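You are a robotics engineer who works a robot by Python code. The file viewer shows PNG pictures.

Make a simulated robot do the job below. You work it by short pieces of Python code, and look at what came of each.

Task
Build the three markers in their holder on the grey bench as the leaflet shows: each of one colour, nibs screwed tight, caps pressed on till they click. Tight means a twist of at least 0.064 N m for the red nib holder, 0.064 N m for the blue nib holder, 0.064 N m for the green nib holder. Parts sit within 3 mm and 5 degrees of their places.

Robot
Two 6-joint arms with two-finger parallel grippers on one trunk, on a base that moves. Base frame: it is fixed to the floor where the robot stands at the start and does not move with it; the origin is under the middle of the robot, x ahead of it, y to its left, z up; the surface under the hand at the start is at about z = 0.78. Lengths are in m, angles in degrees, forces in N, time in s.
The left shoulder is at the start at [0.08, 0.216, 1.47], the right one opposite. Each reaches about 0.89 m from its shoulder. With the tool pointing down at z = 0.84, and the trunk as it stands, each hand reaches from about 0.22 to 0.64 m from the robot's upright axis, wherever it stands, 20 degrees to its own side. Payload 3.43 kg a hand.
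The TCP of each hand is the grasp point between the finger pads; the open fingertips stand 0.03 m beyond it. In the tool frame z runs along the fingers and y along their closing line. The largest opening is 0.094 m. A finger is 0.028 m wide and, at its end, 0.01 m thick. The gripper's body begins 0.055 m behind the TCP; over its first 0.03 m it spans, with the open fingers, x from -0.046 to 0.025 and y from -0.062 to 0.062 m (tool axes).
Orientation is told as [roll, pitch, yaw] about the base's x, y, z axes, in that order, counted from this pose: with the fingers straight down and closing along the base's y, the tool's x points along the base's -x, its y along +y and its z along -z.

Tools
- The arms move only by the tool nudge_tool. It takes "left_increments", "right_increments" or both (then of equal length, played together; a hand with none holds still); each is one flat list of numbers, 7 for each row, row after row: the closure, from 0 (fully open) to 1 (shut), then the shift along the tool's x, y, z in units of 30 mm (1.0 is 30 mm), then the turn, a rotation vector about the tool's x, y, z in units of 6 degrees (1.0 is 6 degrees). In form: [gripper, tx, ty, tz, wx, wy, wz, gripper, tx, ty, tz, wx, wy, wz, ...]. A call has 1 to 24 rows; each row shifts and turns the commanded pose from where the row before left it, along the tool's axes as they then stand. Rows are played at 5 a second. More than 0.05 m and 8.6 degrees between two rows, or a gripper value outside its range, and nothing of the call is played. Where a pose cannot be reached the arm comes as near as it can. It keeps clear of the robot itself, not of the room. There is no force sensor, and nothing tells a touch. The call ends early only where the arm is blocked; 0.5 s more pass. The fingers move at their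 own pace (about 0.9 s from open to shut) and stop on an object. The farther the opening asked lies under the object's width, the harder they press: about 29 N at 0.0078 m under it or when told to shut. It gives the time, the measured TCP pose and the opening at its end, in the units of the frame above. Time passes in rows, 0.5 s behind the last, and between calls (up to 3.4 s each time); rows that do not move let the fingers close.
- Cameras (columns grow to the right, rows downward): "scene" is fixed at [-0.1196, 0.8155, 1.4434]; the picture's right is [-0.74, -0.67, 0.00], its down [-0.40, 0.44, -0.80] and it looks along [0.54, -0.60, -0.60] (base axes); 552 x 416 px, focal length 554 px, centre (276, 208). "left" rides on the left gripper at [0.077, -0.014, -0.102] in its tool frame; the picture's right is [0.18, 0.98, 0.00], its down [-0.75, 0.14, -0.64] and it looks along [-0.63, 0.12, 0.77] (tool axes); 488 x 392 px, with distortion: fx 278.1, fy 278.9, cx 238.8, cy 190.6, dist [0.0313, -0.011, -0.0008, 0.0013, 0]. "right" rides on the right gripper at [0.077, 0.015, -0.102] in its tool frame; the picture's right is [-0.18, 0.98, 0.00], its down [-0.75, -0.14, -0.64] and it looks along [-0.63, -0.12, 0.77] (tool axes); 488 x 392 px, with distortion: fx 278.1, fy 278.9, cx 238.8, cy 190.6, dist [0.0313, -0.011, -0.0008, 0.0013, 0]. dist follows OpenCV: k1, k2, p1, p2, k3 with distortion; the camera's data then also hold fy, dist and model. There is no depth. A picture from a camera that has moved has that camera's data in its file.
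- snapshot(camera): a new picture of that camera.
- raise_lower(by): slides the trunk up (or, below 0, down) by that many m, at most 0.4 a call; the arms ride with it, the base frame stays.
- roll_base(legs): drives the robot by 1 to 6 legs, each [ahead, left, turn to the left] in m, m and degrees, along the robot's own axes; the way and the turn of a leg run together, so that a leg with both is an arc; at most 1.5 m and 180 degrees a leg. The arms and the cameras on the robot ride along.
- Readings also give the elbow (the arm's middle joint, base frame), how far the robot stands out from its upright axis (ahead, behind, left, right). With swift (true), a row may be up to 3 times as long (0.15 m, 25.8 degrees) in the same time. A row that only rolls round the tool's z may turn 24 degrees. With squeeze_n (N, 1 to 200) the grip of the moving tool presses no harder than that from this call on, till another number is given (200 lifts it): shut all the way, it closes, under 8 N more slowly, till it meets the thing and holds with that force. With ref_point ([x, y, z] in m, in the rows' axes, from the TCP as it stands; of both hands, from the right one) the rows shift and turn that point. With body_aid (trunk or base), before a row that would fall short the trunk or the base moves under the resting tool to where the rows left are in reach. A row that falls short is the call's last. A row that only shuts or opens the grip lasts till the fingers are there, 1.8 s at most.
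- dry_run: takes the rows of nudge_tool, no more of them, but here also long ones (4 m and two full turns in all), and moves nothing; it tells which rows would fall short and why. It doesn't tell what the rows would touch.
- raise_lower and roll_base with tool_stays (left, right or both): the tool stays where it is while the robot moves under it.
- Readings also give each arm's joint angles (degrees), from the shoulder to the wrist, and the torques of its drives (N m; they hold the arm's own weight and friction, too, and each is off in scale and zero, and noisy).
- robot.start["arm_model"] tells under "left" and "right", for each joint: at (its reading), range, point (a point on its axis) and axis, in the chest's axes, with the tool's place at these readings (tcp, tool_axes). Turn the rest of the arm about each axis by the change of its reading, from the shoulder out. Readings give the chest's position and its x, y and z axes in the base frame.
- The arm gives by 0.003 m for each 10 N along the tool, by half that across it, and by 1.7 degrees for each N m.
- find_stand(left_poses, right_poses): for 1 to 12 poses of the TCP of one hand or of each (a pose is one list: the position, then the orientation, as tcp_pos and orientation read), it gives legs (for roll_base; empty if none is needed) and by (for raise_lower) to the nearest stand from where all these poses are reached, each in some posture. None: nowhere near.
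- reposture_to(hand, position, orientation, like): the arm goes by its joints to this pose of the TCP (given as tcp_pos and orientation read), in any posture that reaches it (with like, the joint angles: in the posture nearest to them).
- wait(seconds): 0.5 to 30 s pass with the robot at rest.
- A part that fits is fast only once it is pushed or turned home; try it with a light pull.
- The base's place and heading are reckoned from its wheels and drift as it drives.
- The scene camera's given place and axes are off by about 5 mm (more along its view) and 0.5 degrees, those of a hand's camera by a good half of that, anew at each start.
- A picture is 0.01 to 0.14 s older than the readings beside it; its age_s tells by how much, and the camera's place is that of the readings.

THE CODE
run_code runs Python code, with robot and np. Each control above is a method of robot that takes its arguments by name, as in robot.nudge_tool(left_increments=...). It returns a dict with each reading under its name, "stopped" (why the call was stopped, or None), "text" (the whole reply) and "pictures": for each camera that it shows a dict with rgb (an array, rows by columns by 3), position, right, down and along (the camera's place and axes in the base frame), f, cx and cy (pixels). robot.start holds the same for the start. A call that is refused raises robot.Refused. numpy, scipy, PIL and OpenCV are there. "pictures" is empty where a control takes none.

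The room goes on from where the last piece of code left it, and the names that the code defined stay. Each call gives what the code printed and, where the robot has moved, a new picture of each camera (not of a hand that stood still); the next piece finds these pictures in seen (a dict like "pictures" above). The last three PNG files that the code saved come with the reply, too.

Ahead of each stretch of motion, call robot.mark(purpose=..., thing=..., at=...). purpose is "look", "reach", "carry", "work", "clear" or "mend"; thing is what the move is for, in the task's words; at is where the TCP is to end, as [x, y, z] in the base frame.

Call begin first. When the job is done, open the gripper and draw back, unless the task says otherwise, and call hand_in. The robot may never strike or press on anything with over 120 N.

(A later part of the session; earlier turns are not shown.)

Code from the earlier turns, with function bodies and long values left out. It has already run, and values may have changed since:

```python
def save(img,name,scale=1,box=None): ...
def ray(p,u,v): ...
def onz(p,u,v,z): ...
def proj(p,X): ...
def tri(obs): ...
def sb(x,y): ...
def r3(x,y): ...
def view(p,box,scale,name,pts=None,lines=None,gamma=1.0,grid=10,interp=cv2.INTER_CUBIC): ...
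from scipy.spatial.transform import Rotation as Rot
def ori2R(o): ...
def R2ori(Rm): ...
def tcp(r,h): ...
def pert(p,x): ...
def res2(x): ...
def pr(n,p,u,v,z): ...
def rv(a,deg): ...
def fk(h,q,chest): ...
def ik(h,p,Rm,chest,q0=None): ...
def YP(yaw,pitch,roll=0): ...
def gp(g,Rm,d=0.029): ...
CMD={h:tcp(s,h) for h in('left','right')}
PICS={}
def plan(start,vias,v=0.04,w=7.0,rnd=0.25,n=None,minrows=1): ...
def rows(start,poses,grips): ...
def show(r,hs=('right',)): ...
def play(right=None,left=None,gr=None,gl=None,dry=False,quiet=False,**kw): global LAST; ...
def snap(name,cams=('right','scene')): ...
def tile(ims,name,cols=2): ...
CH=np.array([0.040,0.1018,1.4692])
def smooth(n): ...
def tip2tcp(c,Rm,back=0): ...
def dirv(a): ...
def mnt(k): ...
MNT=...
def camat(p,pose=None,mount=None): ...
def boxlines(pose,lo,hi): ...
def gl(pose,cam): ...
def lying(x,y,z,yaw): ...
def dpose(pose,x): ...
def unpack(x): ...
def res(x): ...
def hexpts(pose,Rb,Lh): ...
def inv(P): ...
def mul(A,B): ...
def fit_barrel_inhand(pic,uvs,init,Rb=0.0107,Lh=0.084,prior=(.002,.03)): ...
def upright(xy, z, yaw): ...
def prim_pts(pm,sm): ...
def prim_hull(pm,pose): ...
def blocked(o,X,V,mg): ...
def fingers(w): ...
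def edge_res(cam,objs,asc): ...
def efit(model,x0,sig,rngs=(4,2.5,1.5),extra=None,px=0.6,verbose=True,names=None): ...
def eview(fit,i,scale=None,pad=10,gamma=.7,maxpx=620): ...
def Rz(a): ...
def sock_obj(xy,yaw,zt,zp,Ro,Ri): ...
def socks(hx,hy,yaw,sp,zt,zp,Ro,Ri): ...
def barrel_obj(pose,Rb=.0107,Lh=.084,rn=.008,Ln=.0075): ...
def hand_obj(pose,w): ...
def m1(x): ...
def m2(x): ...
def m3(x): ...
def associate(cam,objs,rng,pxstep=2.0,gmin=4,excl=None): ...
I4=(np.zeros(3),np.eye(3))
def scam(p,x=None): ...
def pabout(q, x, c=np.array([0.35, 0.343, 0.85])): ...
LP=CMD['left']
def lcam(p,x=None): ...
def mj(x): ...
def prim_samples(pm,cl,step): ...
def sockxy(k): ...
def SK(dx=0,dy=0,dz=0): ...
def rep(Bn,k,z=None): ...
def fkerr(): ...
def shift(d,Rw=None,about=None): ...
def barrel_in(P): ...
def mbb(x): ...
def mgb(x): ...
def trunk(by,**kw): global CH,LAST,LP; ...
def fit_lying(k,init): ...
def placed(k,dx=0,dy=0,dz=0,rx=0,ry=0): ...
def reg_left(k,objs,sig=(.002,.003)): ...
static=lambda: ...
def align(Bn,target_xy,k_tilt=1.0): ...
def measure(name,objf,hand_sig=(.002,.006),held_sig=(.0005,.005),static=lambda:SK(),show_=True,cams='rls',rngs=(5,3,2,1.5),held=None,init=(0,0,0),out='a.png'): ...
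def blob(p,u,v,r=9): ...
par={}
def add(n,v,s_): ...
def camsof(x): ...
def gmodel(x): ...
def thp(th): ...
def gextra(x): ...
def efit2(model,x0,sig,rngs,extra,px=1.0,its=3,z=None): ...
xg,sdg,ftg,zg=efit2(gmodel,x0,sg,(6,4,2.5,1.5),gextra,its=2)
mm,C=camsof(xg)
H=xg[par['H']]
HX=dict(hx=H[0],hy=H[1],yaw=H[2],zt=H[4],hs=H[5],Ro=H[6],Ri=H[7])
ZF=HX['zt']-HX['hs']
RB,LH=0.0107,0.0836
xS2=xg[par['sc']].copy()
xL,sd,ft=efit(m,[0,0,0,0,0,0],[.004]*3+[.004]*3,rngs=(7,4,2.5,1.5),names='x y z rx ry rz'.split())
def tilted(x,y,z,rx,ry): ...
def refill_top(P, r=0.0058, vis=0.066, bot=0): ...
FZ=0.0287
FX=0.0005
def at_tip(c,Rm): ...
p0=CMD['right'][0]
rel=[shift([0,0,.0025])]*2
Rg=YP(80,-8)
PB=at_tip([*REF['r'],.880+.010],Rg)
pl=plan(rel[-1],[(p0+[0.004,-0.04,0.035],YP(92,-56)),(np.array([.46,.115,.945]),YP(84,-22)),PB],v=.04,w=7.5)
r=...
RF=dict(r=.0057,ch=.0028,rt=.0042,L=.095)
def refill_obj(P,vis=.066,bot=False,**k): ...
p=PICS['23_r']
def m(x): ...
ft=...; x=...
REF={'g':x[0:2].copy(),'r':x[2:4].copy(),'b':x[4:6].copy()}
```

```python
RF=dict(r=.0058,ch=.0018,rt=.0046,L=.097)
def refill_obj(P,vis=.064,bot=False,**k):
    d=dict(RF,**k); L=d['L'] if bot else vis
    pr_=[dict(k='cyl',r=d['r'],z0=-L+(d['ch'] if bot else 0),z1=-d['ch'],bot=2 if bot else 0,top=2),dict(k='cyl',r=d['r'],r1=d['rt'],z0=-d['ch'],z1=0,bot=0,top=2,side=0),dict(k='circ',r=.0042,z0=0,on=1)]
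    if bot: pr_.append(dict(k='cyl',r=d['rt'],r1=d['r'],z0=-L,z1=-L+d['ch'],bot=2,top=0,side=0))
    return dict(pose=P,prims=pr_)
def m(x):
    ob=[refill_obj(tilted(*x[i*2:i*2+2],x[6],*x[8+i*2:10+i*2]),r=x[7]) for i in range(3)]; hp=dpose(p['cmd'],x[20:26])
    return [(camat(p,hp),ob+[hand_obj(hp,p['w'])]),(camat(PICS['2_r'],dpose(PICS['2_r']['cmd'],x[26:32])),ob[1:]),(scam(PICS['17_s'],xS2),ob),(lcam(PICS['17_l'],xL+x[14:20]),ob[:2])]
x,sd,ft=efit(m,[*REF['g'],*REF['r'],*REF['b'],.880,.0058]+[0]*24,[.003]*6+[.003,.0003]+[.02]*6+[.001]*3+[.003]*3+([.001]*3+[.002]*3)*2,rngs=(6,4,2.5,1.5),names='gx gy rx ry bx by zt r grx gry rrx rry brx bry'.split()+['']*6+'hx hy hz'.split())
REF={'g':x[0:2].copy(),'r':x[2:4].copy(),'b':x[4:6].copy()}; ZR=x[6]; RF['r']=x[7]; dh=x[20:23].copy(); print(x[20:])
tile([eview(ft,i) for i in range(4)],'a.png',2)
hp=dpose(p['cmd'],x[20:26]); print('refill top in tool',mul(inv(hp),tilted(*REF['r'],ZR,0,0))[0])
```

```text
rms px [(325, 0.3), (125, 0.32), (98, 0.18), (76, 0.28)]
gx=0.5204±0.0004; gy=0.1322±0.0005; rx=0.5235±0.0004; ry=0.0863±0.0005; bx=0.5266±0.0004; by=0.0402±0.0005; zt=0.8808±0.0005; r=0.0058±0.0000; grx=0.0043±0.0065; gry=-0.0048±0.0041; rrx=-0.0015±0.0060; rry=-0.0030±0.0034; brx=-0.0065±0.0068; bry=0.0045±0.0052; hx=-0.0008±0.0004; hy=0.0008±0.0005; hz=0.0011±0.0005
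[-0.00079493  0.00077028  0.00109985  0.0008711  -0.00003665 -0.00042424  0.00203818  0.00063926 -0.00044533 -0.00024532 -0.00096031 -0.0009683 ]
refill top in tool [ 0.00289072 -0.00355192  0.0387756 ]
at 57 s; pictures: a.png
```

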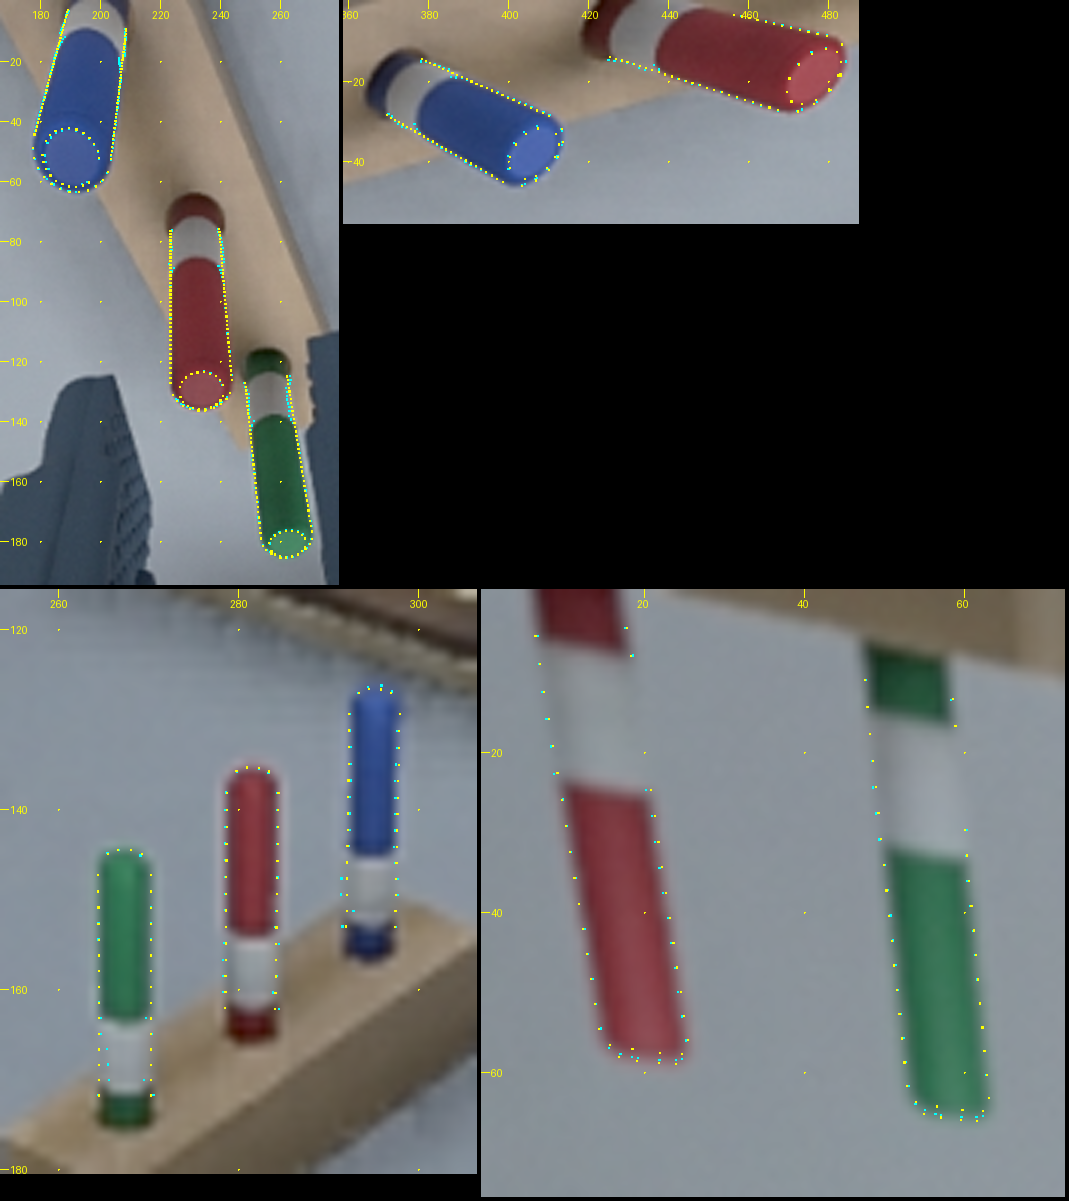

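```python
G=at_tip([*(REF['r']-dh[:2]),ZR-.013-.0005],Rg)
robot.mark(purpose='reach',thing='red refill',at=list(G[0]))
pl=plan(CMD['right'],[G],v=0.012,minrows=3)
r=play(right=pl+[pl[-1]]*2,gr=[0.66]*(len(pl)+1)+[1.0],squeeze_n=15)
snap('24',('right','left','scene'))
def inhand(k,objf,B0,sig=(.0015,.015),rngs=(6,4,2.5,1.5)):
    p=PICS[k]
    def mb(x): return [(camat(p,I4),[objf(dpose(B0,x[:6])),hand_obj(I4,p['w'])])]
    x,sd,ft=efit(mb,[0]*6,[sig[0],sig[0],sig[0]/2,sig[1],sig[1],.001],rngs=rngs,names='x y z rx ry rz'.split()); return dpose(B0,x),ft
B0=mul(inv((CMD['right'][0]+dh,CMD['right'][1])),tilted(*REF['r'],ZR,0,0))
BH,ft=inhand('24_r',refill_obj,B0); tile([eview(ft,0),view(PICS['24_r'],(190,50,290,190),5,None,gamma=.7)],'a.png')
```

```text
right t 58.9 pos [0.5211 0.083  0.8972] ori [0.2, -7.9, 79.7] w 0.0108 err mm [-2.6  0.9  1.4] deg [-0.06  0.21 -0.27]
   q [-23.2, 12.3, 0.0, 84.3, 6.7, -92.4, -56.2] tq [0.32, 10.15, 0.71, 5.33, 0.08, 0.07, -0.02] chest [0.0393, 0.0996, 1.4467] stopped None
rms px [(64, 0.36)]
x=0.0008±0.0005; y=-0.0007±0.0002; z=-0.0003±0.0007; rx=-0.0122±0.0059; ry=0.0086±0.0137; rz=0.0000±0.0010
at 59 s; pictures: scene, right, a.png
```

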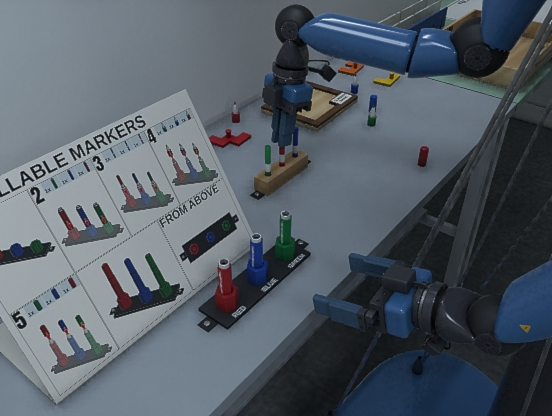

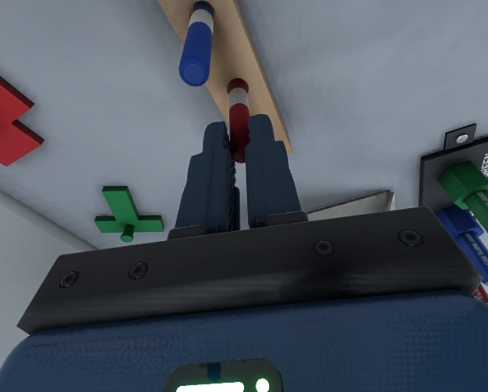

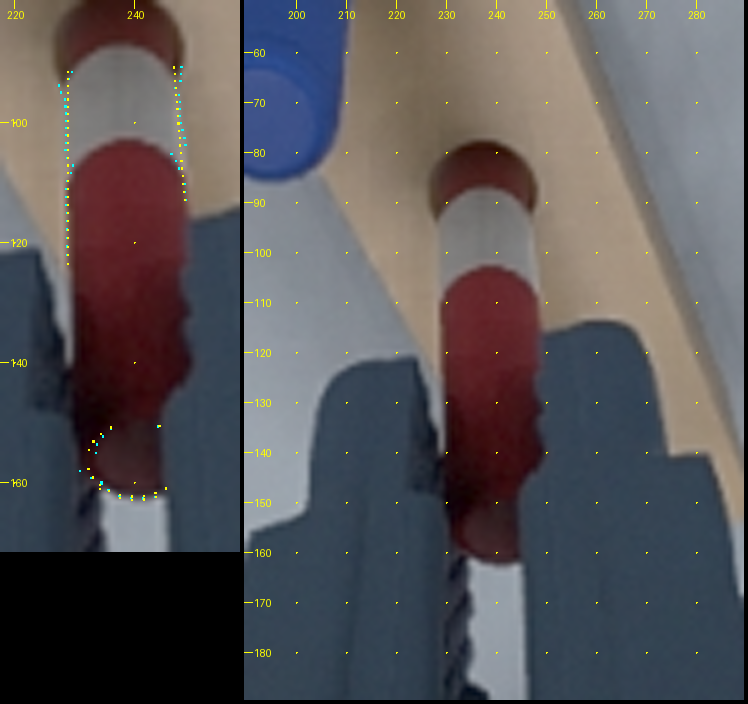

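```python
BH=(BH[0],B0[1]); ZN=ZF+LH+.0075
p0=CMD['right'][0]
T=(np.array([*sockxy('r'),ZN+.101+.005])-Rg@BH[0],Rg); print(T[0])
def upover(p0,T,via,lift=.045):
    a=[(p0+[0,0,d],CMD['right'][1]) for d in(.006,.02,.038)]
    b=plan(a[-1],[(p0+[-.004,0,.075],CMD['right'][1])]+via+[T],v=.042,w=7.5)
    return a+b
pl=upover(p0,T,[(np.array([.46,.16,T[0][2]+.004]),Rg),(T[0]+[.02,-.06,.006],Rg)])
for p_,R_ in pl: print(p_.round(3),(mul((p_,R_),BH)[0]-[0,0,.101]).round(3),ik('right',p_,R_,CH)[0].round(0))
r=play(right=pl,dry=True)
if 'short' not in r['text']:
    robot.mark(purpose='carry',thing='red refill',at=list(T[0]-[0,0,.09]))
    r=play(right=pl)
    snap('25',('right','left','scene'))
    tile([view(PICS['25_r'],(190,20,290,180),5,None,gamma=.7),view(PICS['25_l'],(250,80,350,230),5,None,gamma=.7),view(PICS['25_s'],(195,190,255,290),8,None,gamma=.7)],'a.png',3)
```

```text
[0.34170543 0.41832897 1.00013502]
[0.524 0.082 0.902] [0.525 0.085 0.785] [-23.  12.   0.  85.   7. -93. -57.]
[0.524 0.082 0.916] [0.525 0.085 0.799] [-23.  12.   0.  88.   7. -96. -56.]
[0.524 0.082 0.934] [0.525 0.085 0.817] [-23.  13.   0.  91.   7. -99. -56.]
[0.522 0.082 0.95 ] [0.523 0.085 0.833] [ -23.   13.    0.   93.    7. -102.  -55.]
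[0.513 0.091 0.974] [0.514 0.093 0.857] [ -24.   13.    0.   98.    7. -106.  -53.]
[0.49  0.121 0.987] [0.491 0.123 0.87 ] [ -30.   12.    0.  101.    6. -108.  -48.]
[0.467 0.153 0.998] [0.468 0.156 0.881] [ -35.   12.    0.  103.    6. -109.  -43.]
[0.447 0.188 1.004] [0.448 0.19  0.887] [ -40.   13.    0.  102.    5. -110.  -38.]
[0.428 0.225 1.005] [0.429 0.227 0.888] [ -46.   15.    0.  100.    5. -109.  -33.]
[0.41  0.262 1.005] [0.411 0.264 0.888] [ -51.   18.    0.   97.    4. -107.  -28.]
[0.391 0.299 1.006] [0.393 0.301 0.889] [ -55.   20.    0.   93.    3. -106.  -24.]
[0.373 0.336 1.006] [0.374 0.338 0.889] [ -59.   24.    0.   88.    3. -104.  -20.]
[0.357 0.373 1.004] [0.358 0.376 0.887] [ -63.   28.    0.   81.    2. -101.  -16.]
[0.347 0.403 1.002] [0.348 0.406 0.885] [-66.  32.   0.  74.   2. -98. -14.]
[0.342 0.418 1.   ] [0.343 0.421 0.883] [-67.  34.   0.  70.   2. -96. -13.]
DRY 15 right hand would fall short: row 12, 13, 14, 15 (row 12: the arm would meet the robot's body; short by 0.029 m and 0.0 degrees; no clear posture reaches the last pose from here; it does with the base -0.071 m ahead and 0.071 to the left; with body_aid the robot looks for a place from which the rows are in reach)
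at 59 s; pictures: scene
```

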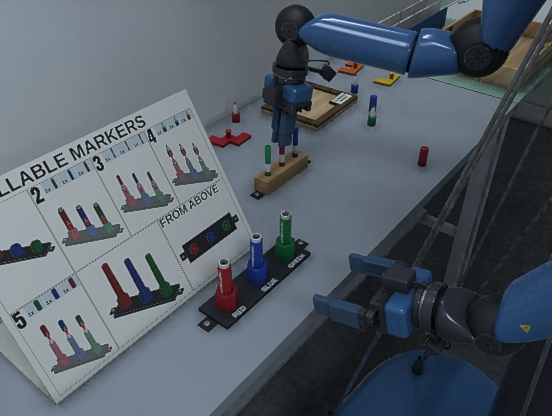

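```python
SH=CH[:2]+[0.0796,-0.2156]
def dry_ok(poses,start=None):
    r=robot.dry_run(right_increments=rows(CMD['right'],poses,1.0)); return r['text']
for dist,z in((.53,1.0),(.53,.9),(.46,.9),(.40,.9),(.40,.97)):
    out=[]
    for a in(40,44,48,52,56,60):
        P=(np.array([*(SH+dist*dirv(a)[:2]),z]),YP(a+15,0))
        t=dry_ok([(np.array([*(SH+dist*dirv(30)[:2]),min(z,.95)]),YP(60,-5)),P]); out.append((a,'ok' if 'every row' in t else ('body' if 'body' in t.split('with body_aid')[0] else t[30:90])))
    print(dist,z,out)
```

```text
0.53 1.0 [(40, 'ok'), (44, 'ok'), (48, 'ok'), (52, 'ok'), (56, 'ok'), (60, 'body')]
0.53 0.9 [(40, 'ok'), (44, 'ok'), (48, 'ok'), (52, 'ok'), (56, 'ok'), (60, 'body')]
0.46 0.9 [(40, 'ok'), (44, 'ok'), (48, 'ok'), (52, 'ok'), (56, 'ok'), (60, 'body')]
0.4 0.9 [(40, 'ok'), (44, 'ok'), (48, 'ok'), (52, 'ok'), (56, 'ok'), (60, 'body')]
0.4 0.97 [(40, 'ok'), (44, 'ok'), (48, 'ok'), (52, 'ok'), (56, 'ok'), (60, 'body')]
at 59 s; pictures: scene
```

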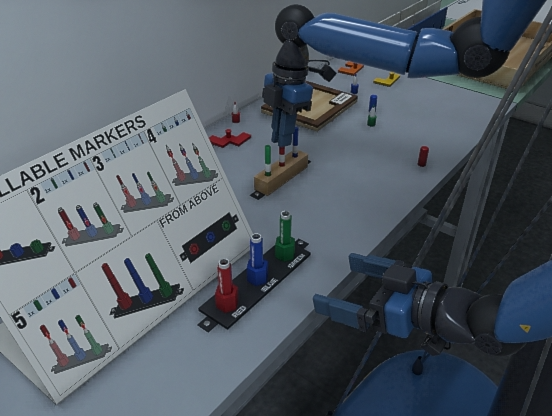

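```python
HD=0.0
def ikb(h,P,ch,hd,q0=None):
    Rb_=Rz(hd); return ik(h,Rb_.T@(P[0]-ch),Rb_.T@P[1],np.zeros(3),q0)
R8=YP(80,-8)
key3={'refR':at_tip([*sockxy('r'),.972],R8),'refG':at_tip([*sockxy('g'),.972],R8),'rackG up':at_tip([*REF['g'],.92],R8),'rackB up':at_tip([*REF['b'],.92],R8),'over':at_tip([.45,.17,.965],R8),
'screwR':at_tip([*sockxy('r'),.874],YP(70,0)),'nibG above':at_tip([*sockxy('g'),.91],YP(70,0)),'capG above':at_tip([*sockxy('g'),.965],YP(70,0)),
'gnib':at_tip([.514,-.238,.786],YP(0,0)),'bnib':at_tip([.654,-.36,.786],YP(0,0)),'rnib':at_tip([.775,-.026,.786],YP(3,-12)),'rnib0':at_tip([.775,-.026,.786],YP(3,0)),
'rcap':at_tip([.33,-.162,.80],YP(0,0)),'bcap':at_tip([.555,-.302,.80],YP(0,0)),'gcap':at_tip([.64,.279,.80],YP(70,-25))}
for bx,by,hd in[(.04,.102,20),(.02,.102,18),(.03,.102,19)]:
    print(bx,by,hd)
    o_=[]
    for n,P in key3.items():
        ok=[]
        for zs in np.arange(1.505,1.2,-.02):
            q,e=ikb('right',P,np.array([bx,by,zs]),hd)
            if e<.3 and q[3]>24 and q[5]>-113: ok.append((round(zs,3),q))
        o_.append(f"{n}:{ok[-1][0]}-{ok[0][0]} j1={ok[0][1][0]:.0f}" if ok else n+':none')
    print('  ',' | '.join(o_))
```

```text
0.04 0.102 20
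   refR:1.385-1.505 j1=-52 | refG:1.445-1.505 j1=-43 | rackG up:1.405-1.505 j1=-8 | rackB up:1.405-1.505 j1=6 | over:1.445-1.505 j1=-20 | screwR:1.325-1.505 j1=-53 | nibG above:1.425-1.505 j1=-45 | capG above:1.485-1.505 j1=-45 | gnib:1.305-1.505 j1=47 | bnib:1.205-1.405 j1=52 | rnib:1.205-1.425 j1=15 | rnib0:1.205-1.345 j1=15 | rcap:1.285-1.505 j1=52 | bcap:1.305-1.505 j1=52 | gcap:1.205-1.465 j1=-12
0.02 0.102 18
   refR:1.385-1.505 j1=-52 | refG:1.445-1.505 j1=-42 | rackG up:1.405-1.505 j1=-9 | rackB up:1.405-1.505 j1=4 | over:1.445-1.505 j1=-20 | screwR:1.305-1.505 j1=-52 | nibG above:1.425-1.505 j1=-44 | capG above:1.465-1.505 j1=-44 | gnib:1.285-1.505 j1=42 | bnib:1.205-1.385 j1=48 | rnib:1.205-1.385 j1=13 | rnib0:1.205-1.305 j1=13 | rcap:1.305-1.505 j1=44 | bcap:1.285-1.505 j1=48 | gcap:1.205-1.445 j1=-13
0.03 0.102 19
   refR:1.385-1.505 j1=-52 | refG:1.445-1.505 j1=-43 | rackG up:1.405-1.505 j1=-9 | rackB up:1.405-1.505 j1=5 | over:1.445-1.505 j1=-20 | screwR:1.325-1.505 j1=-52 | nibG above:1.425-1.505 j1=-44 | capG above:1.465-1.505 j1=-44 | gnib:1.305-1.505 j1=45 | bnib:1.205-1.405 j1=50 | rnib:1.205-1.405 j1=14 | rnib0:1.205-1.325 j1=14 | rcap:1.285-1.505 j1=48 | bcap:1.285-1.505 j1=50 | gcap:1.205-1.465 j1=-12
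at 59 s; pictures: none, as the robot has not moved
```

```python
W=(np.array([.46,.10,.985]),YP(72,-8))
pl=upover(p0,W,[])
for p_,R_ in pl: print(p_.round(3),(mul((p_,R_),BH)[0]-[0,0,.101]).round(3),ik('right',p_,R_,CH)[0].round(0))
r=play(right=pl,dry=True)
if 'short' not in r['text']:
    robot.mark(purpose='carry',thing='red refill',at=[0.342,0.418,0.91])
    r=play(right=pl)
    before=dict(r)
    r=robot.roll_base(legs=[[0,0,19]],tool_stays='left'); LAST=r; print(r['text'])
    snap('25',('right','left','scene'))
```

```text
[0.524 0.082 0.902] [0.525 0.085 0.785] [-23.  12.   0.  85.   7. -93. -57.]
[0.524 0.082 0.916] [0.525 0.085 0.799] [-23.  12.   0.  88.   7. -96. -56.]
[0.524 0.082 0.934] [0.525 0.085 0.817] [-23.  13.   0.  91.   7. -99. -56.]
[0.522 0.082 0.945] [0.524 0.085 0.829] [ -23.   13.    0.   93.    7. -101.  -56.]
[0.517 0.083 0.966] [0.518 0.086 0.849] [ -23.   12.    0.   97.    7. -105.  -54.]
[0.493 0.09  0.977] [0.494 0.093 0.86 ] [ -26.   10.    0.  102.    6. -107.  -49.]
[0.471 0.097 0.982] [0.472 0.099 0.865] [ -28.    7.    0.  106.    6. -108.  -43.]
[0.46  0.1   0.985] [0.462 0.102 0.868] [ -29.    6.    0.  108.    6. -109.  -40.]
DRY 8 every row is in reach
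right t 61.0 pos [0.4568 0.099  0.9868] ori [0.0, -8.0, 72.1] w 0.0108 err mm [-3.2 -1.   1.8] deg [ 0.  -0.   0.1]
   q [-29.9, 6.1, 0.0, 108.9, 5.7, -109.0, -40.2] tq [0.96, 8.04, 0.59, 5.0, 0.14, 0.24, -0.08] chest [0.0396, 0.0995, 1.4467] stopped None
clock: 64.2
left_tcp_pos: [0.1739, 0.3253, 0.869]
left_orientation: [0.7, -77.0, 7.2]
left_grip_width: 0.0941
left_joint angles: [6.2, -49.4, 0.0, 89.5, -27.8, 39.6, 17.8]
left_joint torques: [0.45, -8.83, 0.26, 4.59, 0.04, 1.19, -0.02]
left_elbow: [-0.1859, 0.2208, 1.1812]
right_tcp_pos: [0.4325, 0.24, 0.9863]
right_orientation: [0.0, -8.1, 91.9]
right_grip_width: 0.0108
right_joint angles: [-29.9, 6.1, 0.0, 108.8, 5.8, -108.9, -40.2]
right_joint torques: [0.42, 8.27, 0.58, 5.46, 0.06, 0.16, -0.03]
right_elbow: [0.2357, -0.018, 1.0895]
trunk travel left (down, up): [-0.778, 0.062]
robot x, y, heading: [0.0392, 0.1016, 19.6]
stands out: [0.468, 0.385, 0.365, 0.38]
chest position: [0.0403, 0.1015, 1.4463]
chest axes: [[0.9426, 0.3339, 0.0], [-0.3339, 0.9426, -0.0003], [-0.0001, 0.0003, 1.0]]
at 64 s; pictures: scene, right
```

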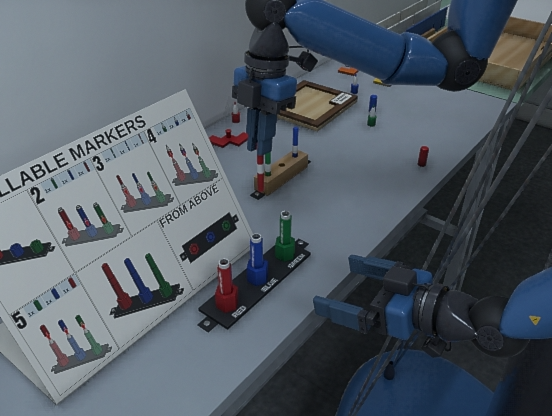

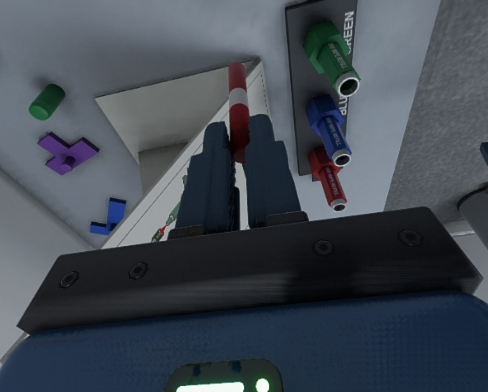

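```python
HD=19.65
ctr=np.array([0.040,0.1018,0]); pre=CMD['right']
guess=(ctr+Rz(HD)@(pre[0]-ctr),Rz(HD)@pre[1]); PICS['25_r']['cmd']=guess
NK=dict(rn=.008,ri=.0066,Ln=.0075)
def placed(k,dx=0,dy=0,dz=0,rx=0,ry=0,**kw):
    d=dict(NK,**kw); P=upright(sockxy(k)+[dx,dy],ZF+dz,93.5); P=(P[0],Rot.from_rotvec([rx,ry,0]).as_matrix()@P[1])
    o=barrel_obj(P,RB,LH,d['rn'],d['Ln']); o['prims'][0]['bot']=0; o['prims'][1]['top']=1
    o['prims'].append(dict(k='circ',r=d['ri'],z0=LH+d['Ln'],on=1)); return o
p=PICS['25_r']
def m(x):
    hp=dpose(guess,x[:6]); ob=SK()+[placed(k,*x[6+5*i:11+5*i],rn=x[21],ri=x[22],Ln=x[23]) for i,k in enumerate('rbg')]
    rf=refill_obj(mul(hp,dpose(BH,x[36:42])),bot=True,L=x[42])
    return [(camat(p,hp),ob+[hand_obj(hp,p['w']),rf]),(lcam(PICS['25_l'],xL+x[24:30]),ob+[hand_obj(LP,.094),hand_obj(hp,p['w']),rf]),(scam(PICS['25_s'],xS2+x[30:36]),ob+[hand_obj(hp,p['w']),rf])]
x0=[0]*21+[.008,.0066,.0075]+[0]*18+[.098]
sg=[.004,.004,.001,.002,.002,.01]+[.0005,.0005,.0003,.015,.015]*3+[.0003,.0003,.0005]+[.003]*3+[.01]*3+[.0005]*3+[.001]*3+[.0005,.0005,.0005,.01,.01,.001]+[.003]
x,sd,ft,_=efit2(m,x0,sg,(8,6,4,2.5,1.5),lambda x:np.zeros(0),px=.6,its=2)
print((x[:6]*1000).round(1),(sd[:6]*1000).round(1)); print((x[6:21].reshape(3,5)*1000).round(1)); print(x[21:24],(x[24:36]*1000).round(1),(x[36:]*1000).round(1))
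print([(len(r),round(float(np.sqrt((r**2).mean())),2)) for r in [edge_res(v[0],v[1],a) for v,a in zip(*ft)]])
tile([eview(ft,0,5),eview(ft,2,5),eview(ft,1,3)],'a.png',2)
```

```text
8 3919.0 1471 368
6 2642.3 1426 369
4 1407.9 1406 370
2.5 729.8 1388 371
1.5 530.8 1381 372
[-1.6  0.8 -0.3  1.7  1.9 -2.7] [0.4 0.3 0.5 1.4 1.7 1.3]
[[-0.4 -0.1  0.5 -4.3  5.6]
 [ 0.8  0.7  0.7  4.7 -3.8]
 [-0.  -0.4  0.8  5.6  1.6]]
[0.0063889  0.00627067 0.00706174] [-1.1  4.1 -0.   3.1 12.9 10.4 -0.1  0.2 -0.2 -0.3 -0.2  0.3] [ 0.1  0.4 -0.3 -2.3  8.7  0.  96.6]
[(559, 0.36), (389, 0.31), (390, 0.39)]
at 64 s; pictures: a.png
```

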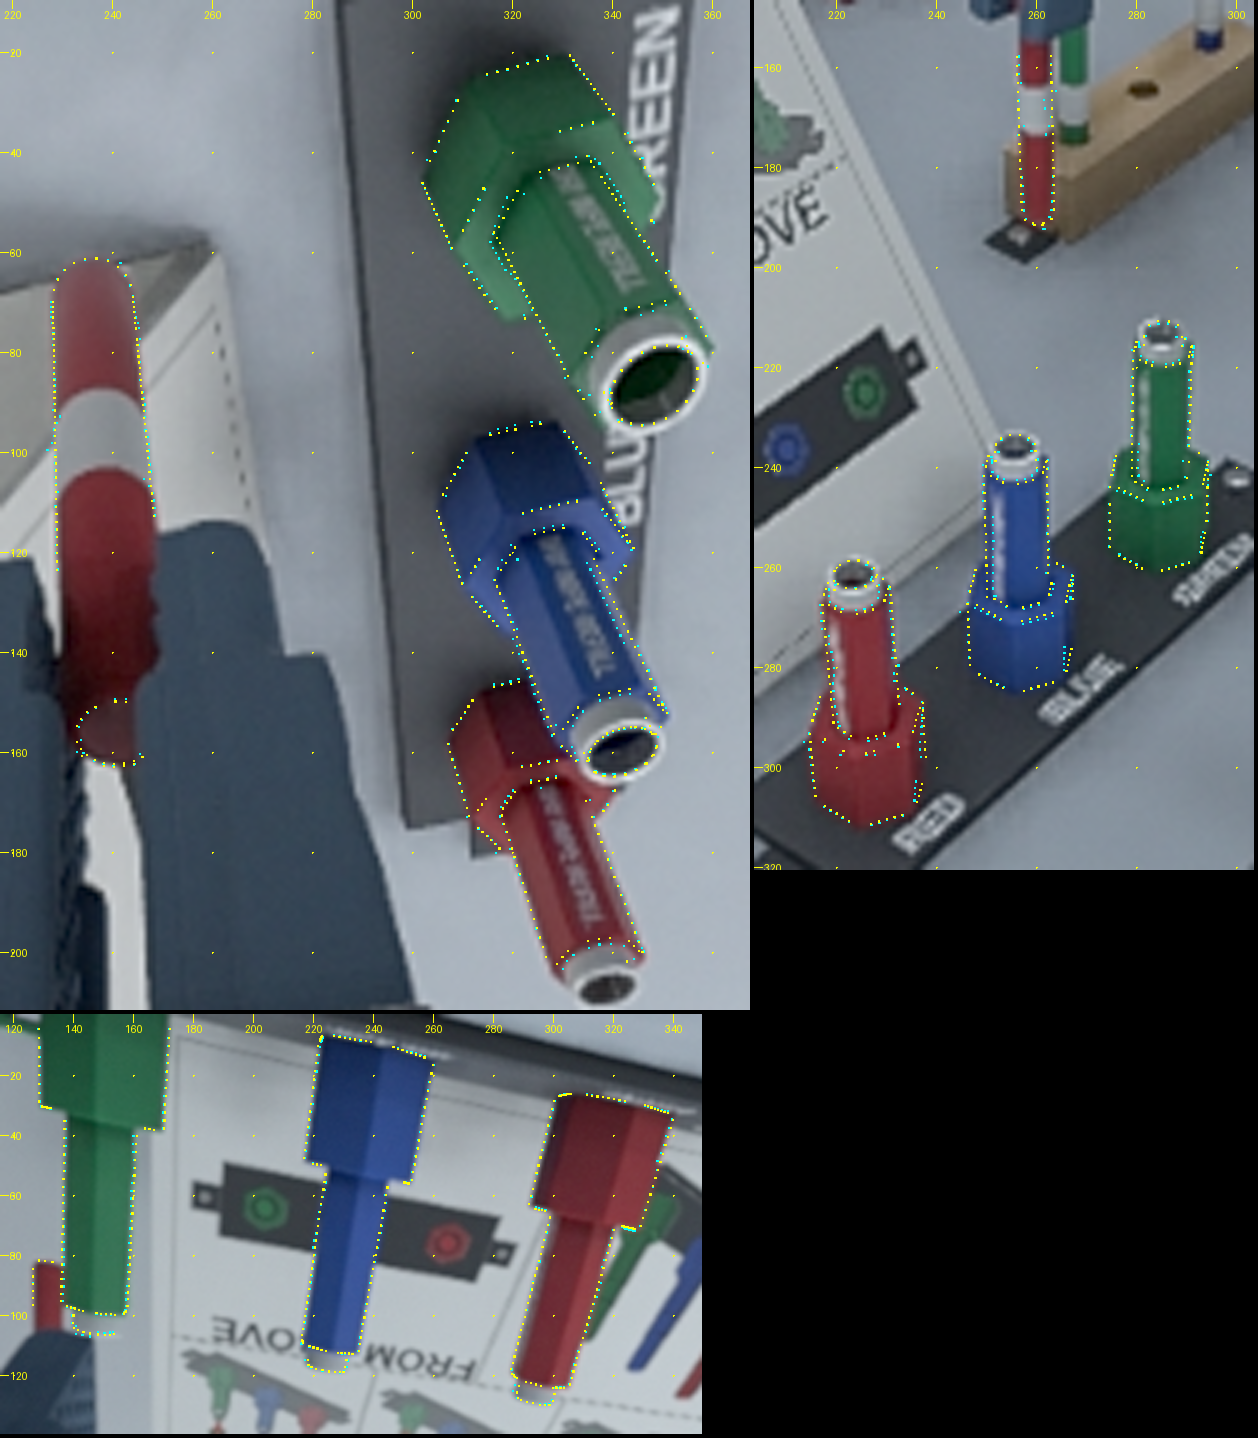

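```python
x0=np.array(x0,float); z0=(x-x0)/np.array(sg); sg2=list(sg); sg2[21]=.00005; z0[21]=0; x0[21]=.0079
x,sd,ft,_=efit2(m,x0,sg2,(1.5,1.2),lambda x:np.zeros(0),px=.6,its=3,z=z0)
print((x[:6]*1000).round(1),(sd[:6]*1000).round(1)); print((x[6:21].reshape(3,5)*1000).round(1)); print(x[21:24],(x[24:36]*1000).round(1),(x[36:]*1000).round(1))
print([(len(r),round(float(np.sqrt((r**2).mean())),2)) for r in [edge_res(v[0],v[1],a) for v,a in zip(*ft)]])
tile([eview(ft,0,5),eview(ft,2,5)],'a.png',2)
PL={k:x[6+5*i:11+5*i].copy() for i,k in enumerate('rbg')}; NK.update(rn=.0079,ri=x[22],Ln=x[23]); xL=xL+x[24:30]; BH=dpose(BH,x[36:42]); RF['L']=x[42]
hp=dpose(guess,x[:6]); CMD['right']=(np.r_[hp[0][:2],guess[0][2]],Rz(np.degrees(x[5]))@guess[1]); HD+=np.degrees(x[5])
def mouth(k): 
    P=placed(k,*PL[k])['pose']; return P[0]+P[1][:,2]*(LH+NK['Ln'])
print({k:mouth(k).round(4) for k in 'rbg'},HD,R2ori(CMD['right'][1]))
def place_pose(held,endpt_local,target,yaw,like):
    """hand pose that puts the held part upright with its local point on target, hand yaw about yaw"""
    Rh=like; ax=Rh@held[1][:,2]; Rh=Rot.from_rotvec(np.cross(ax,[0,0,1.])).as_matrix()@Rh
    return np.array(target)-Rh@(held[0]+held[1]@endpt_local),Rh
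T=place_pose(BH,[0,0,-RF['L']],mouth('r')+[0,0,.005],None,YP(88,-8)); print(T[0],R2ori(T[1]))
pl=plan(CMD['right'],[(T[0]+[.035,-.075,.008],YP(89,-8)),T],v=.035)
for p_,R_ in pl: print(p_.round(3),(mul((p_,R_),BH)[0]-[0,0,RF['L']]).round(3),ikb('right',(p_,R_),CH,HD)[0].round(0))
r=play(right=pl,dry=True)
```

```text
1.5 569.7 1442 396
1.2 374.2 1396 397
[-1.9  0.9 -0.3  2.4  0.6 -2.1] [0.4 0.3 0.5 1.4 1.7 1.3]
[[-0.3  0.1  0.4 -1.4  2.3]
 [ 0.1  0.6  0.6  5.4  4.3]
 [-0.2 -0.5  0.9  5.8  4.3]]
[0.00789465 0.00626773 0.00711656] [-1.3  4.   0.   4.2  6.6 10.6 -0.1  0.2 -0.2 -0.4 -0.  -0. ] [ 0.2  0.4 -0.4 -2.2 10.8  0.  96.1]
[(539, 0.26), (427, 0.3), (387, 0.36)]
{'r': array([0.3428, 0.421 , 0.8782]), 'b': array([0.348 , 0.3461, 0.8784]), 'g': array([0.3524, 0.2701, 0.8787])} 19.527541154139644 [-0.         -8.         91.52754115]
[0.34237791 0.41840837 0.99485793] [-0.12697114 -8.61937286 88.01835059]
[0.428 0.253 0.987] [0.429 0.255 0.875] [ -32.    7.    0.  108.    5. -109.  -38.]
[0.417 0.274 0.991] [0.417 0.276 0.879] [ -35.    9.    0.  106.    5. -109.  -35.]
[0.401 0.301 0.995] [0.401 0.304 0.884] [ -39.   11.    0.  104.    4. -108.  -30.]
[0.386 0.329 0.999] [0.386 0.331 0.888] [ -43.   14.    0.  101.    4. -108.  -26.]
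[0.371 0.357 1.   ] [0.372 0.359 0.889] [ -46.   16.    0.   98.    3. -106.  -22.]
[0.358 0.385 0.998] [0.358 0.388 0.887] [ -49.   19.    0.   93.    3. -104.  -19.]
[0.348 0.407 0.996] [0.348 0.41  0.884] [ -51.   22.    0.   89.    3. -102.  -17.]
[0.342 0.418 0.995] [0.343 0.421 0.883] [ -52.   23.    0.   87.    2. -101.  -16.]
DRY 8 every row is in reach
at 64 s; pictures: scene, a.png
```

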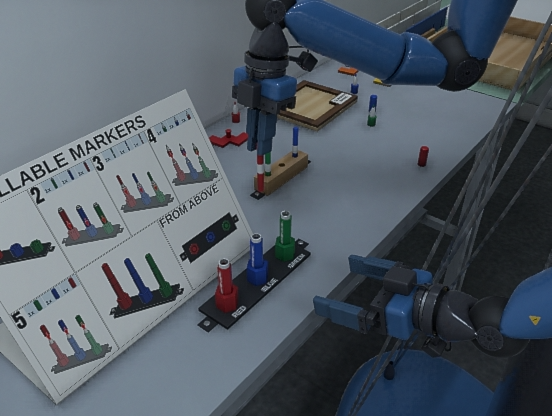

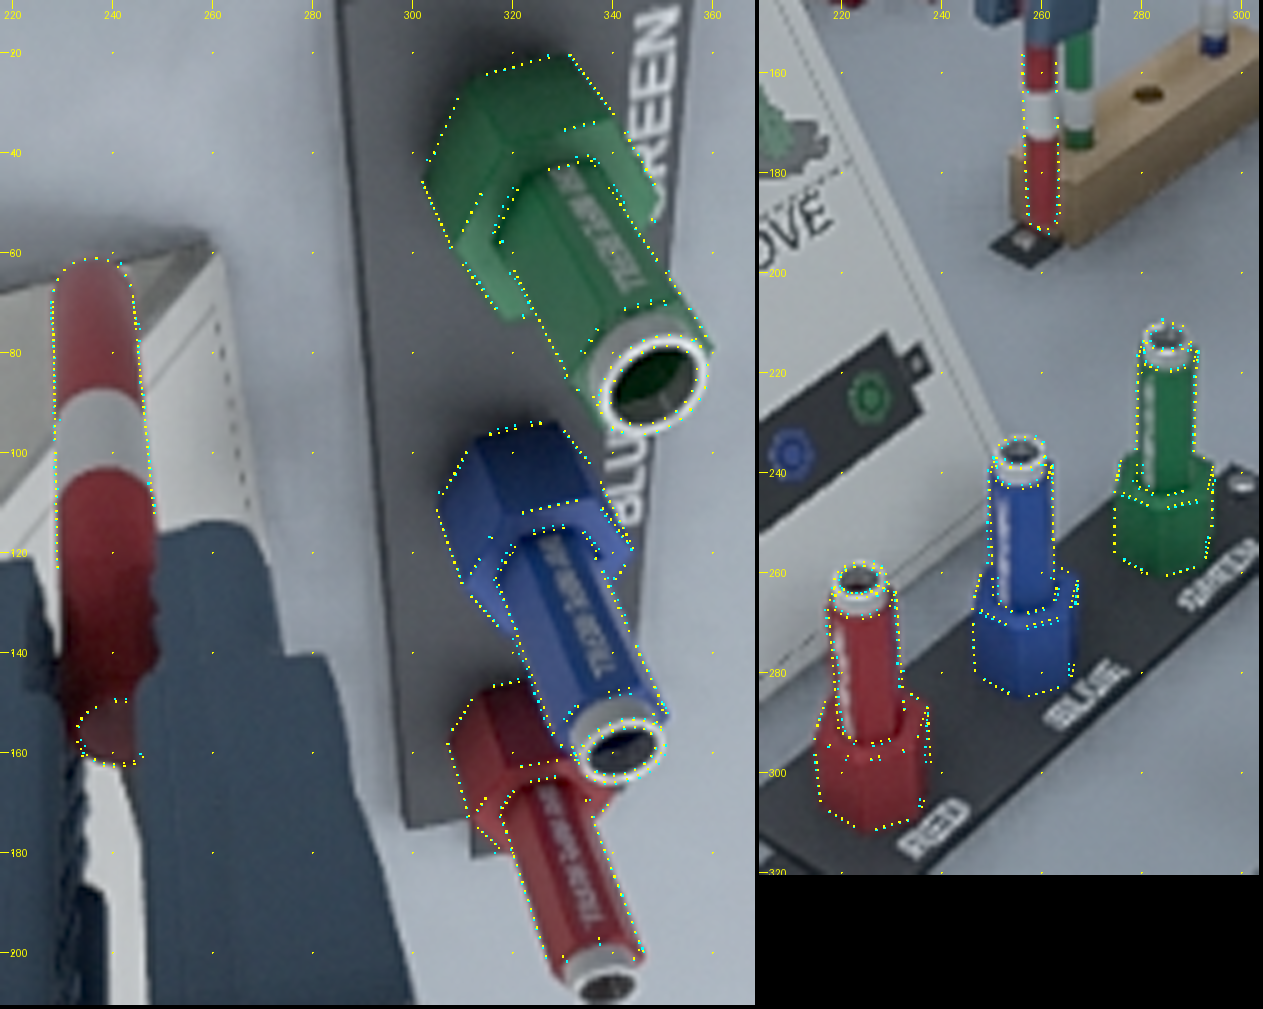

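```python
r=play(right=pl)
snap('26',('right','left','scene'))
EXTRA={}   # parts already on the barrels
def static(): return SK()+[placed(k,*v) for k,v in PL.items()]+list(EXTRA.values())
rfo=lambda P:refill_obj(P,bot=True)
hp,Bn,x=measure('26',rfo,static=static,held_sig=(.0005,.01))
def rep2(Bn,loc,tg):
    e=Bn[0]+Bn[1]@np.array(loc); print('end',e.round(4),'off mm',((e-tg)*1000).round(2),'tilt deg',np.degrees(Bn[1][:2,2]).round(2)); return e
e=rep2(Bn,[0,0,-RF['L']],mouth('r'))
```

```text
right t 66.9 pos [0.3423 0.4141 0.9961] ori [-0.2, -8.7, 88.4] w 0.0108 err mm [-0.1 -4.3  1.2] deg [ 0.08 -0.07  0.37]
   q [-52.0, 22.6, 0.0, 87.3, 2.4, -101.5, -16.2] tq [0.43, 12.76, 0.64, 5.37, 0.04, 0.29, -0.03] chest [0.0404, 0.1011, 1.4463] stopped None
rms px [(279, 0.43), (487, 0.31), (392, 0.43)]
hand d [ 2.17 -2.41 -4.71] [ 0.76  0.04 -0.1 ] held d [ 0.01 -0.03  0.02] [-0.03  0.15  0.01] L [-0.  -0.5  0. ] S [-0.1 -0.  -1. ]
end [0.3448 0.4199 0.8785] off mm [ 2.04 -1.18  0.31] tilt deg [ 0.08 -0.62]
at 67 s; pictures: scene, right, a.png
```

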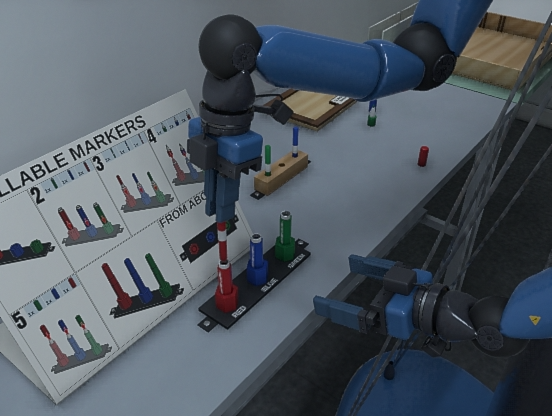

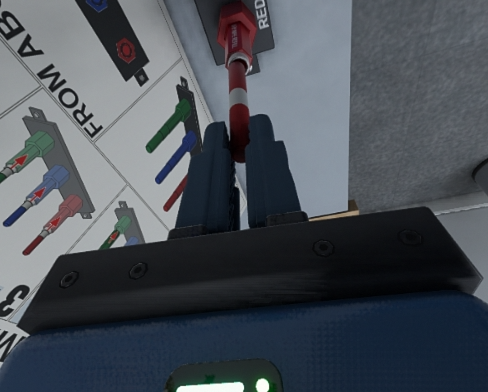

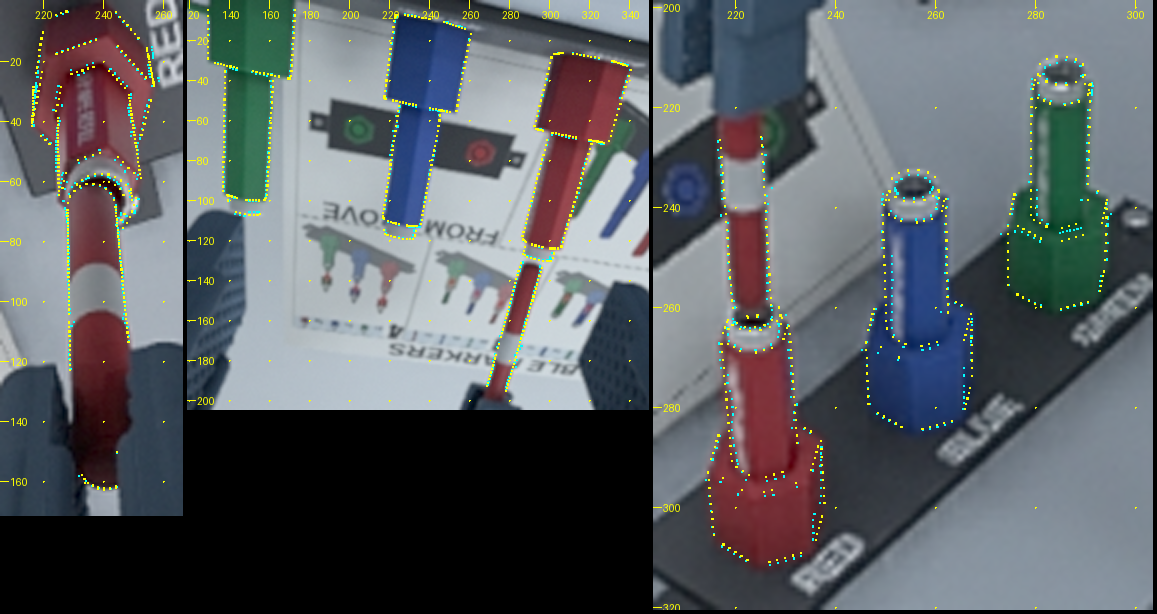

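```python
tile([view(PICS['26_r'],(215,40,265,100),12,None,gamma=.7),view(PICS['26_l'],(270,105,315,165),12,None,gamma=.8),view(PICS['26_s'],(208,235,240,275),16,None,gamma=.7)],'b.png',3)
hp,Bn,x=measure('26',rfo,static=static,held_sig=(.0005,.01),hand_sig=(.001,.003),rngs=(2,1.5,1.2),init=(.002,-.001,-.001))
e=rep2(Bn,[0,0,-RF['L']],mouth('r'))
```

```text
rms px [(269, 0.27), (492, 0.3), (365, 0.34)]
hand d [ 2.18 -1.76 -0.51] [0.23 0.14 0.  ] held d [ 0.34 -0.04 -0.41] [-0.04 -0.23  0.01] L [-0.  -0.5  0. ] S [-0.1 -0.1 -1.1]
end [0.3446 0.4197 0.8831] off mm [ 1.87 -1.32  4.86] tilt deg [ 0.18 -0.46]
at 67 s; pictures: b.png, a.png
```

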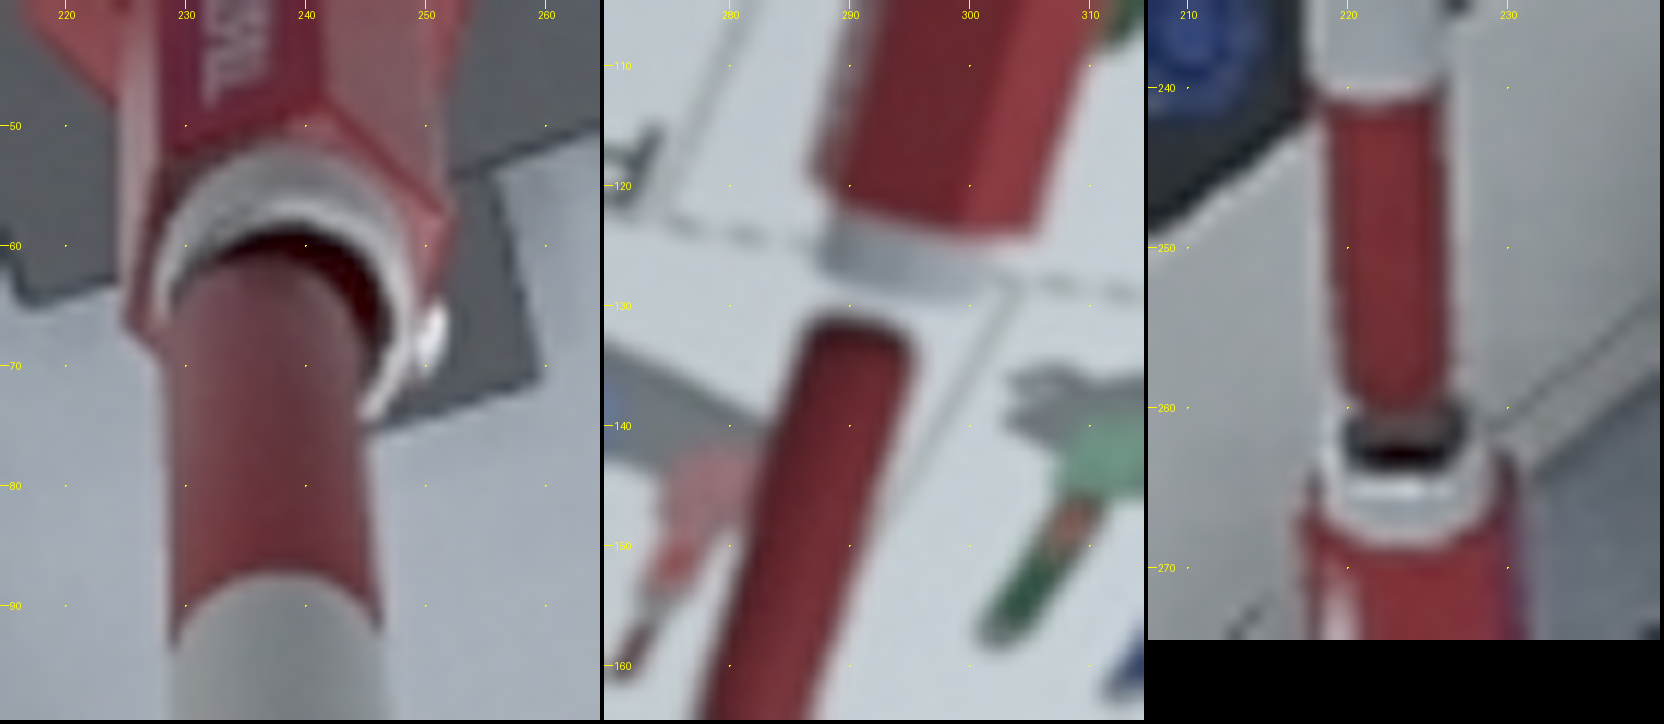

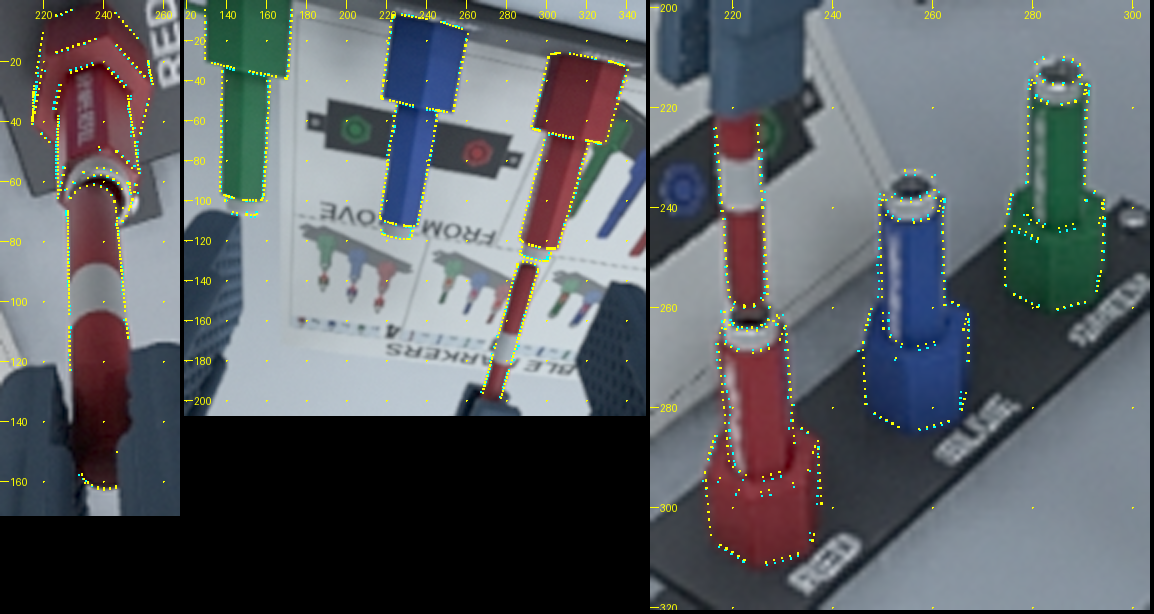

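```python
def align2(Bn,loc,tg,k_tilt=1.0,axis=(0,0,1.)):
    e=Bn[0]+Bn[1]@np.array(loc); Rw=Rot.from_rotvec(np.cross(Bn[1][:,2],axis)*k_tilt).as_matrix(); d=np.r_[np.array(tg)[:2]-e[:2],0]
    p,Rm=CMD['right']
    return lambda dz,dx=0,dy=0:(e+Rw@(p-e)+d+[dx,dy,dz],Rw@Rm)
f=align2(Bn,[0,0,-RF['L']],mouth('r'),.7); BH=mul(inv(hp),Bn)
robot.mark(purpose='work',thing='red refill into the red barrel',at=list(f(-.087)[0]))
r=play(right=[f(-.001),f(-.0025),f(-.006),f(-.010)])
snap('27',('right','left','scene'))
rfi=lambda P,vis=.085:refill_obj(P,vis=vis)
hp,Bn,x=measure('27',rfi,static=static,hand_sig=(.0015,.003),rngs=(2.5,1.5,1.2),init=x[:3]); e=rep2(Bn,[0,0,-RF['L']],mouth('r'))
tile([view(PICS['27_r'],(215,40,265,110),10,None,gamma=.7),view(PICS['27_l'],(260,105,315,205),7,None,gamma=.8),view(PICS['27_s'],(208,215,240,275),12,None,gamma=.7)],'b.png',3)
```

```text
right t 68.2 pos [0.3384 0.4176 0.9853] ori [-0.2, -8.7, 88.4] w 0.0108 err mm [-1.9 -2.8  0.4] deg [0.4  0.05 0.37]
   q [-52.5, 22.4, 0.0, 85.7, 2.3, -99.7, -15.8] tq [0.52, 12.76, 0.54, 5.35, 0.03, 0.27, -0.08] chest [0.0404, 0.1012, 1.4463] stopped None
rms px [(201, 0.36), (476, 0.32), (347, 0.35)]
hand d [ 1.38 -1.4  -0.84] [-0.09 -0.26 -0.02] held d [-0.06 -0.05  0.1 ] [-0.01 -0.38  0.  ] L [ 0.6 -0.4 -0. ] S [-0.1  0.2 -0.8]
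end [0.3428 0.4215 0.8726] off mm [ 0.05  0.46 -5.59] tilt deg [-0.36 -0.2 ]
at 68 s; pictures: scene, right, a.png, b.png
```

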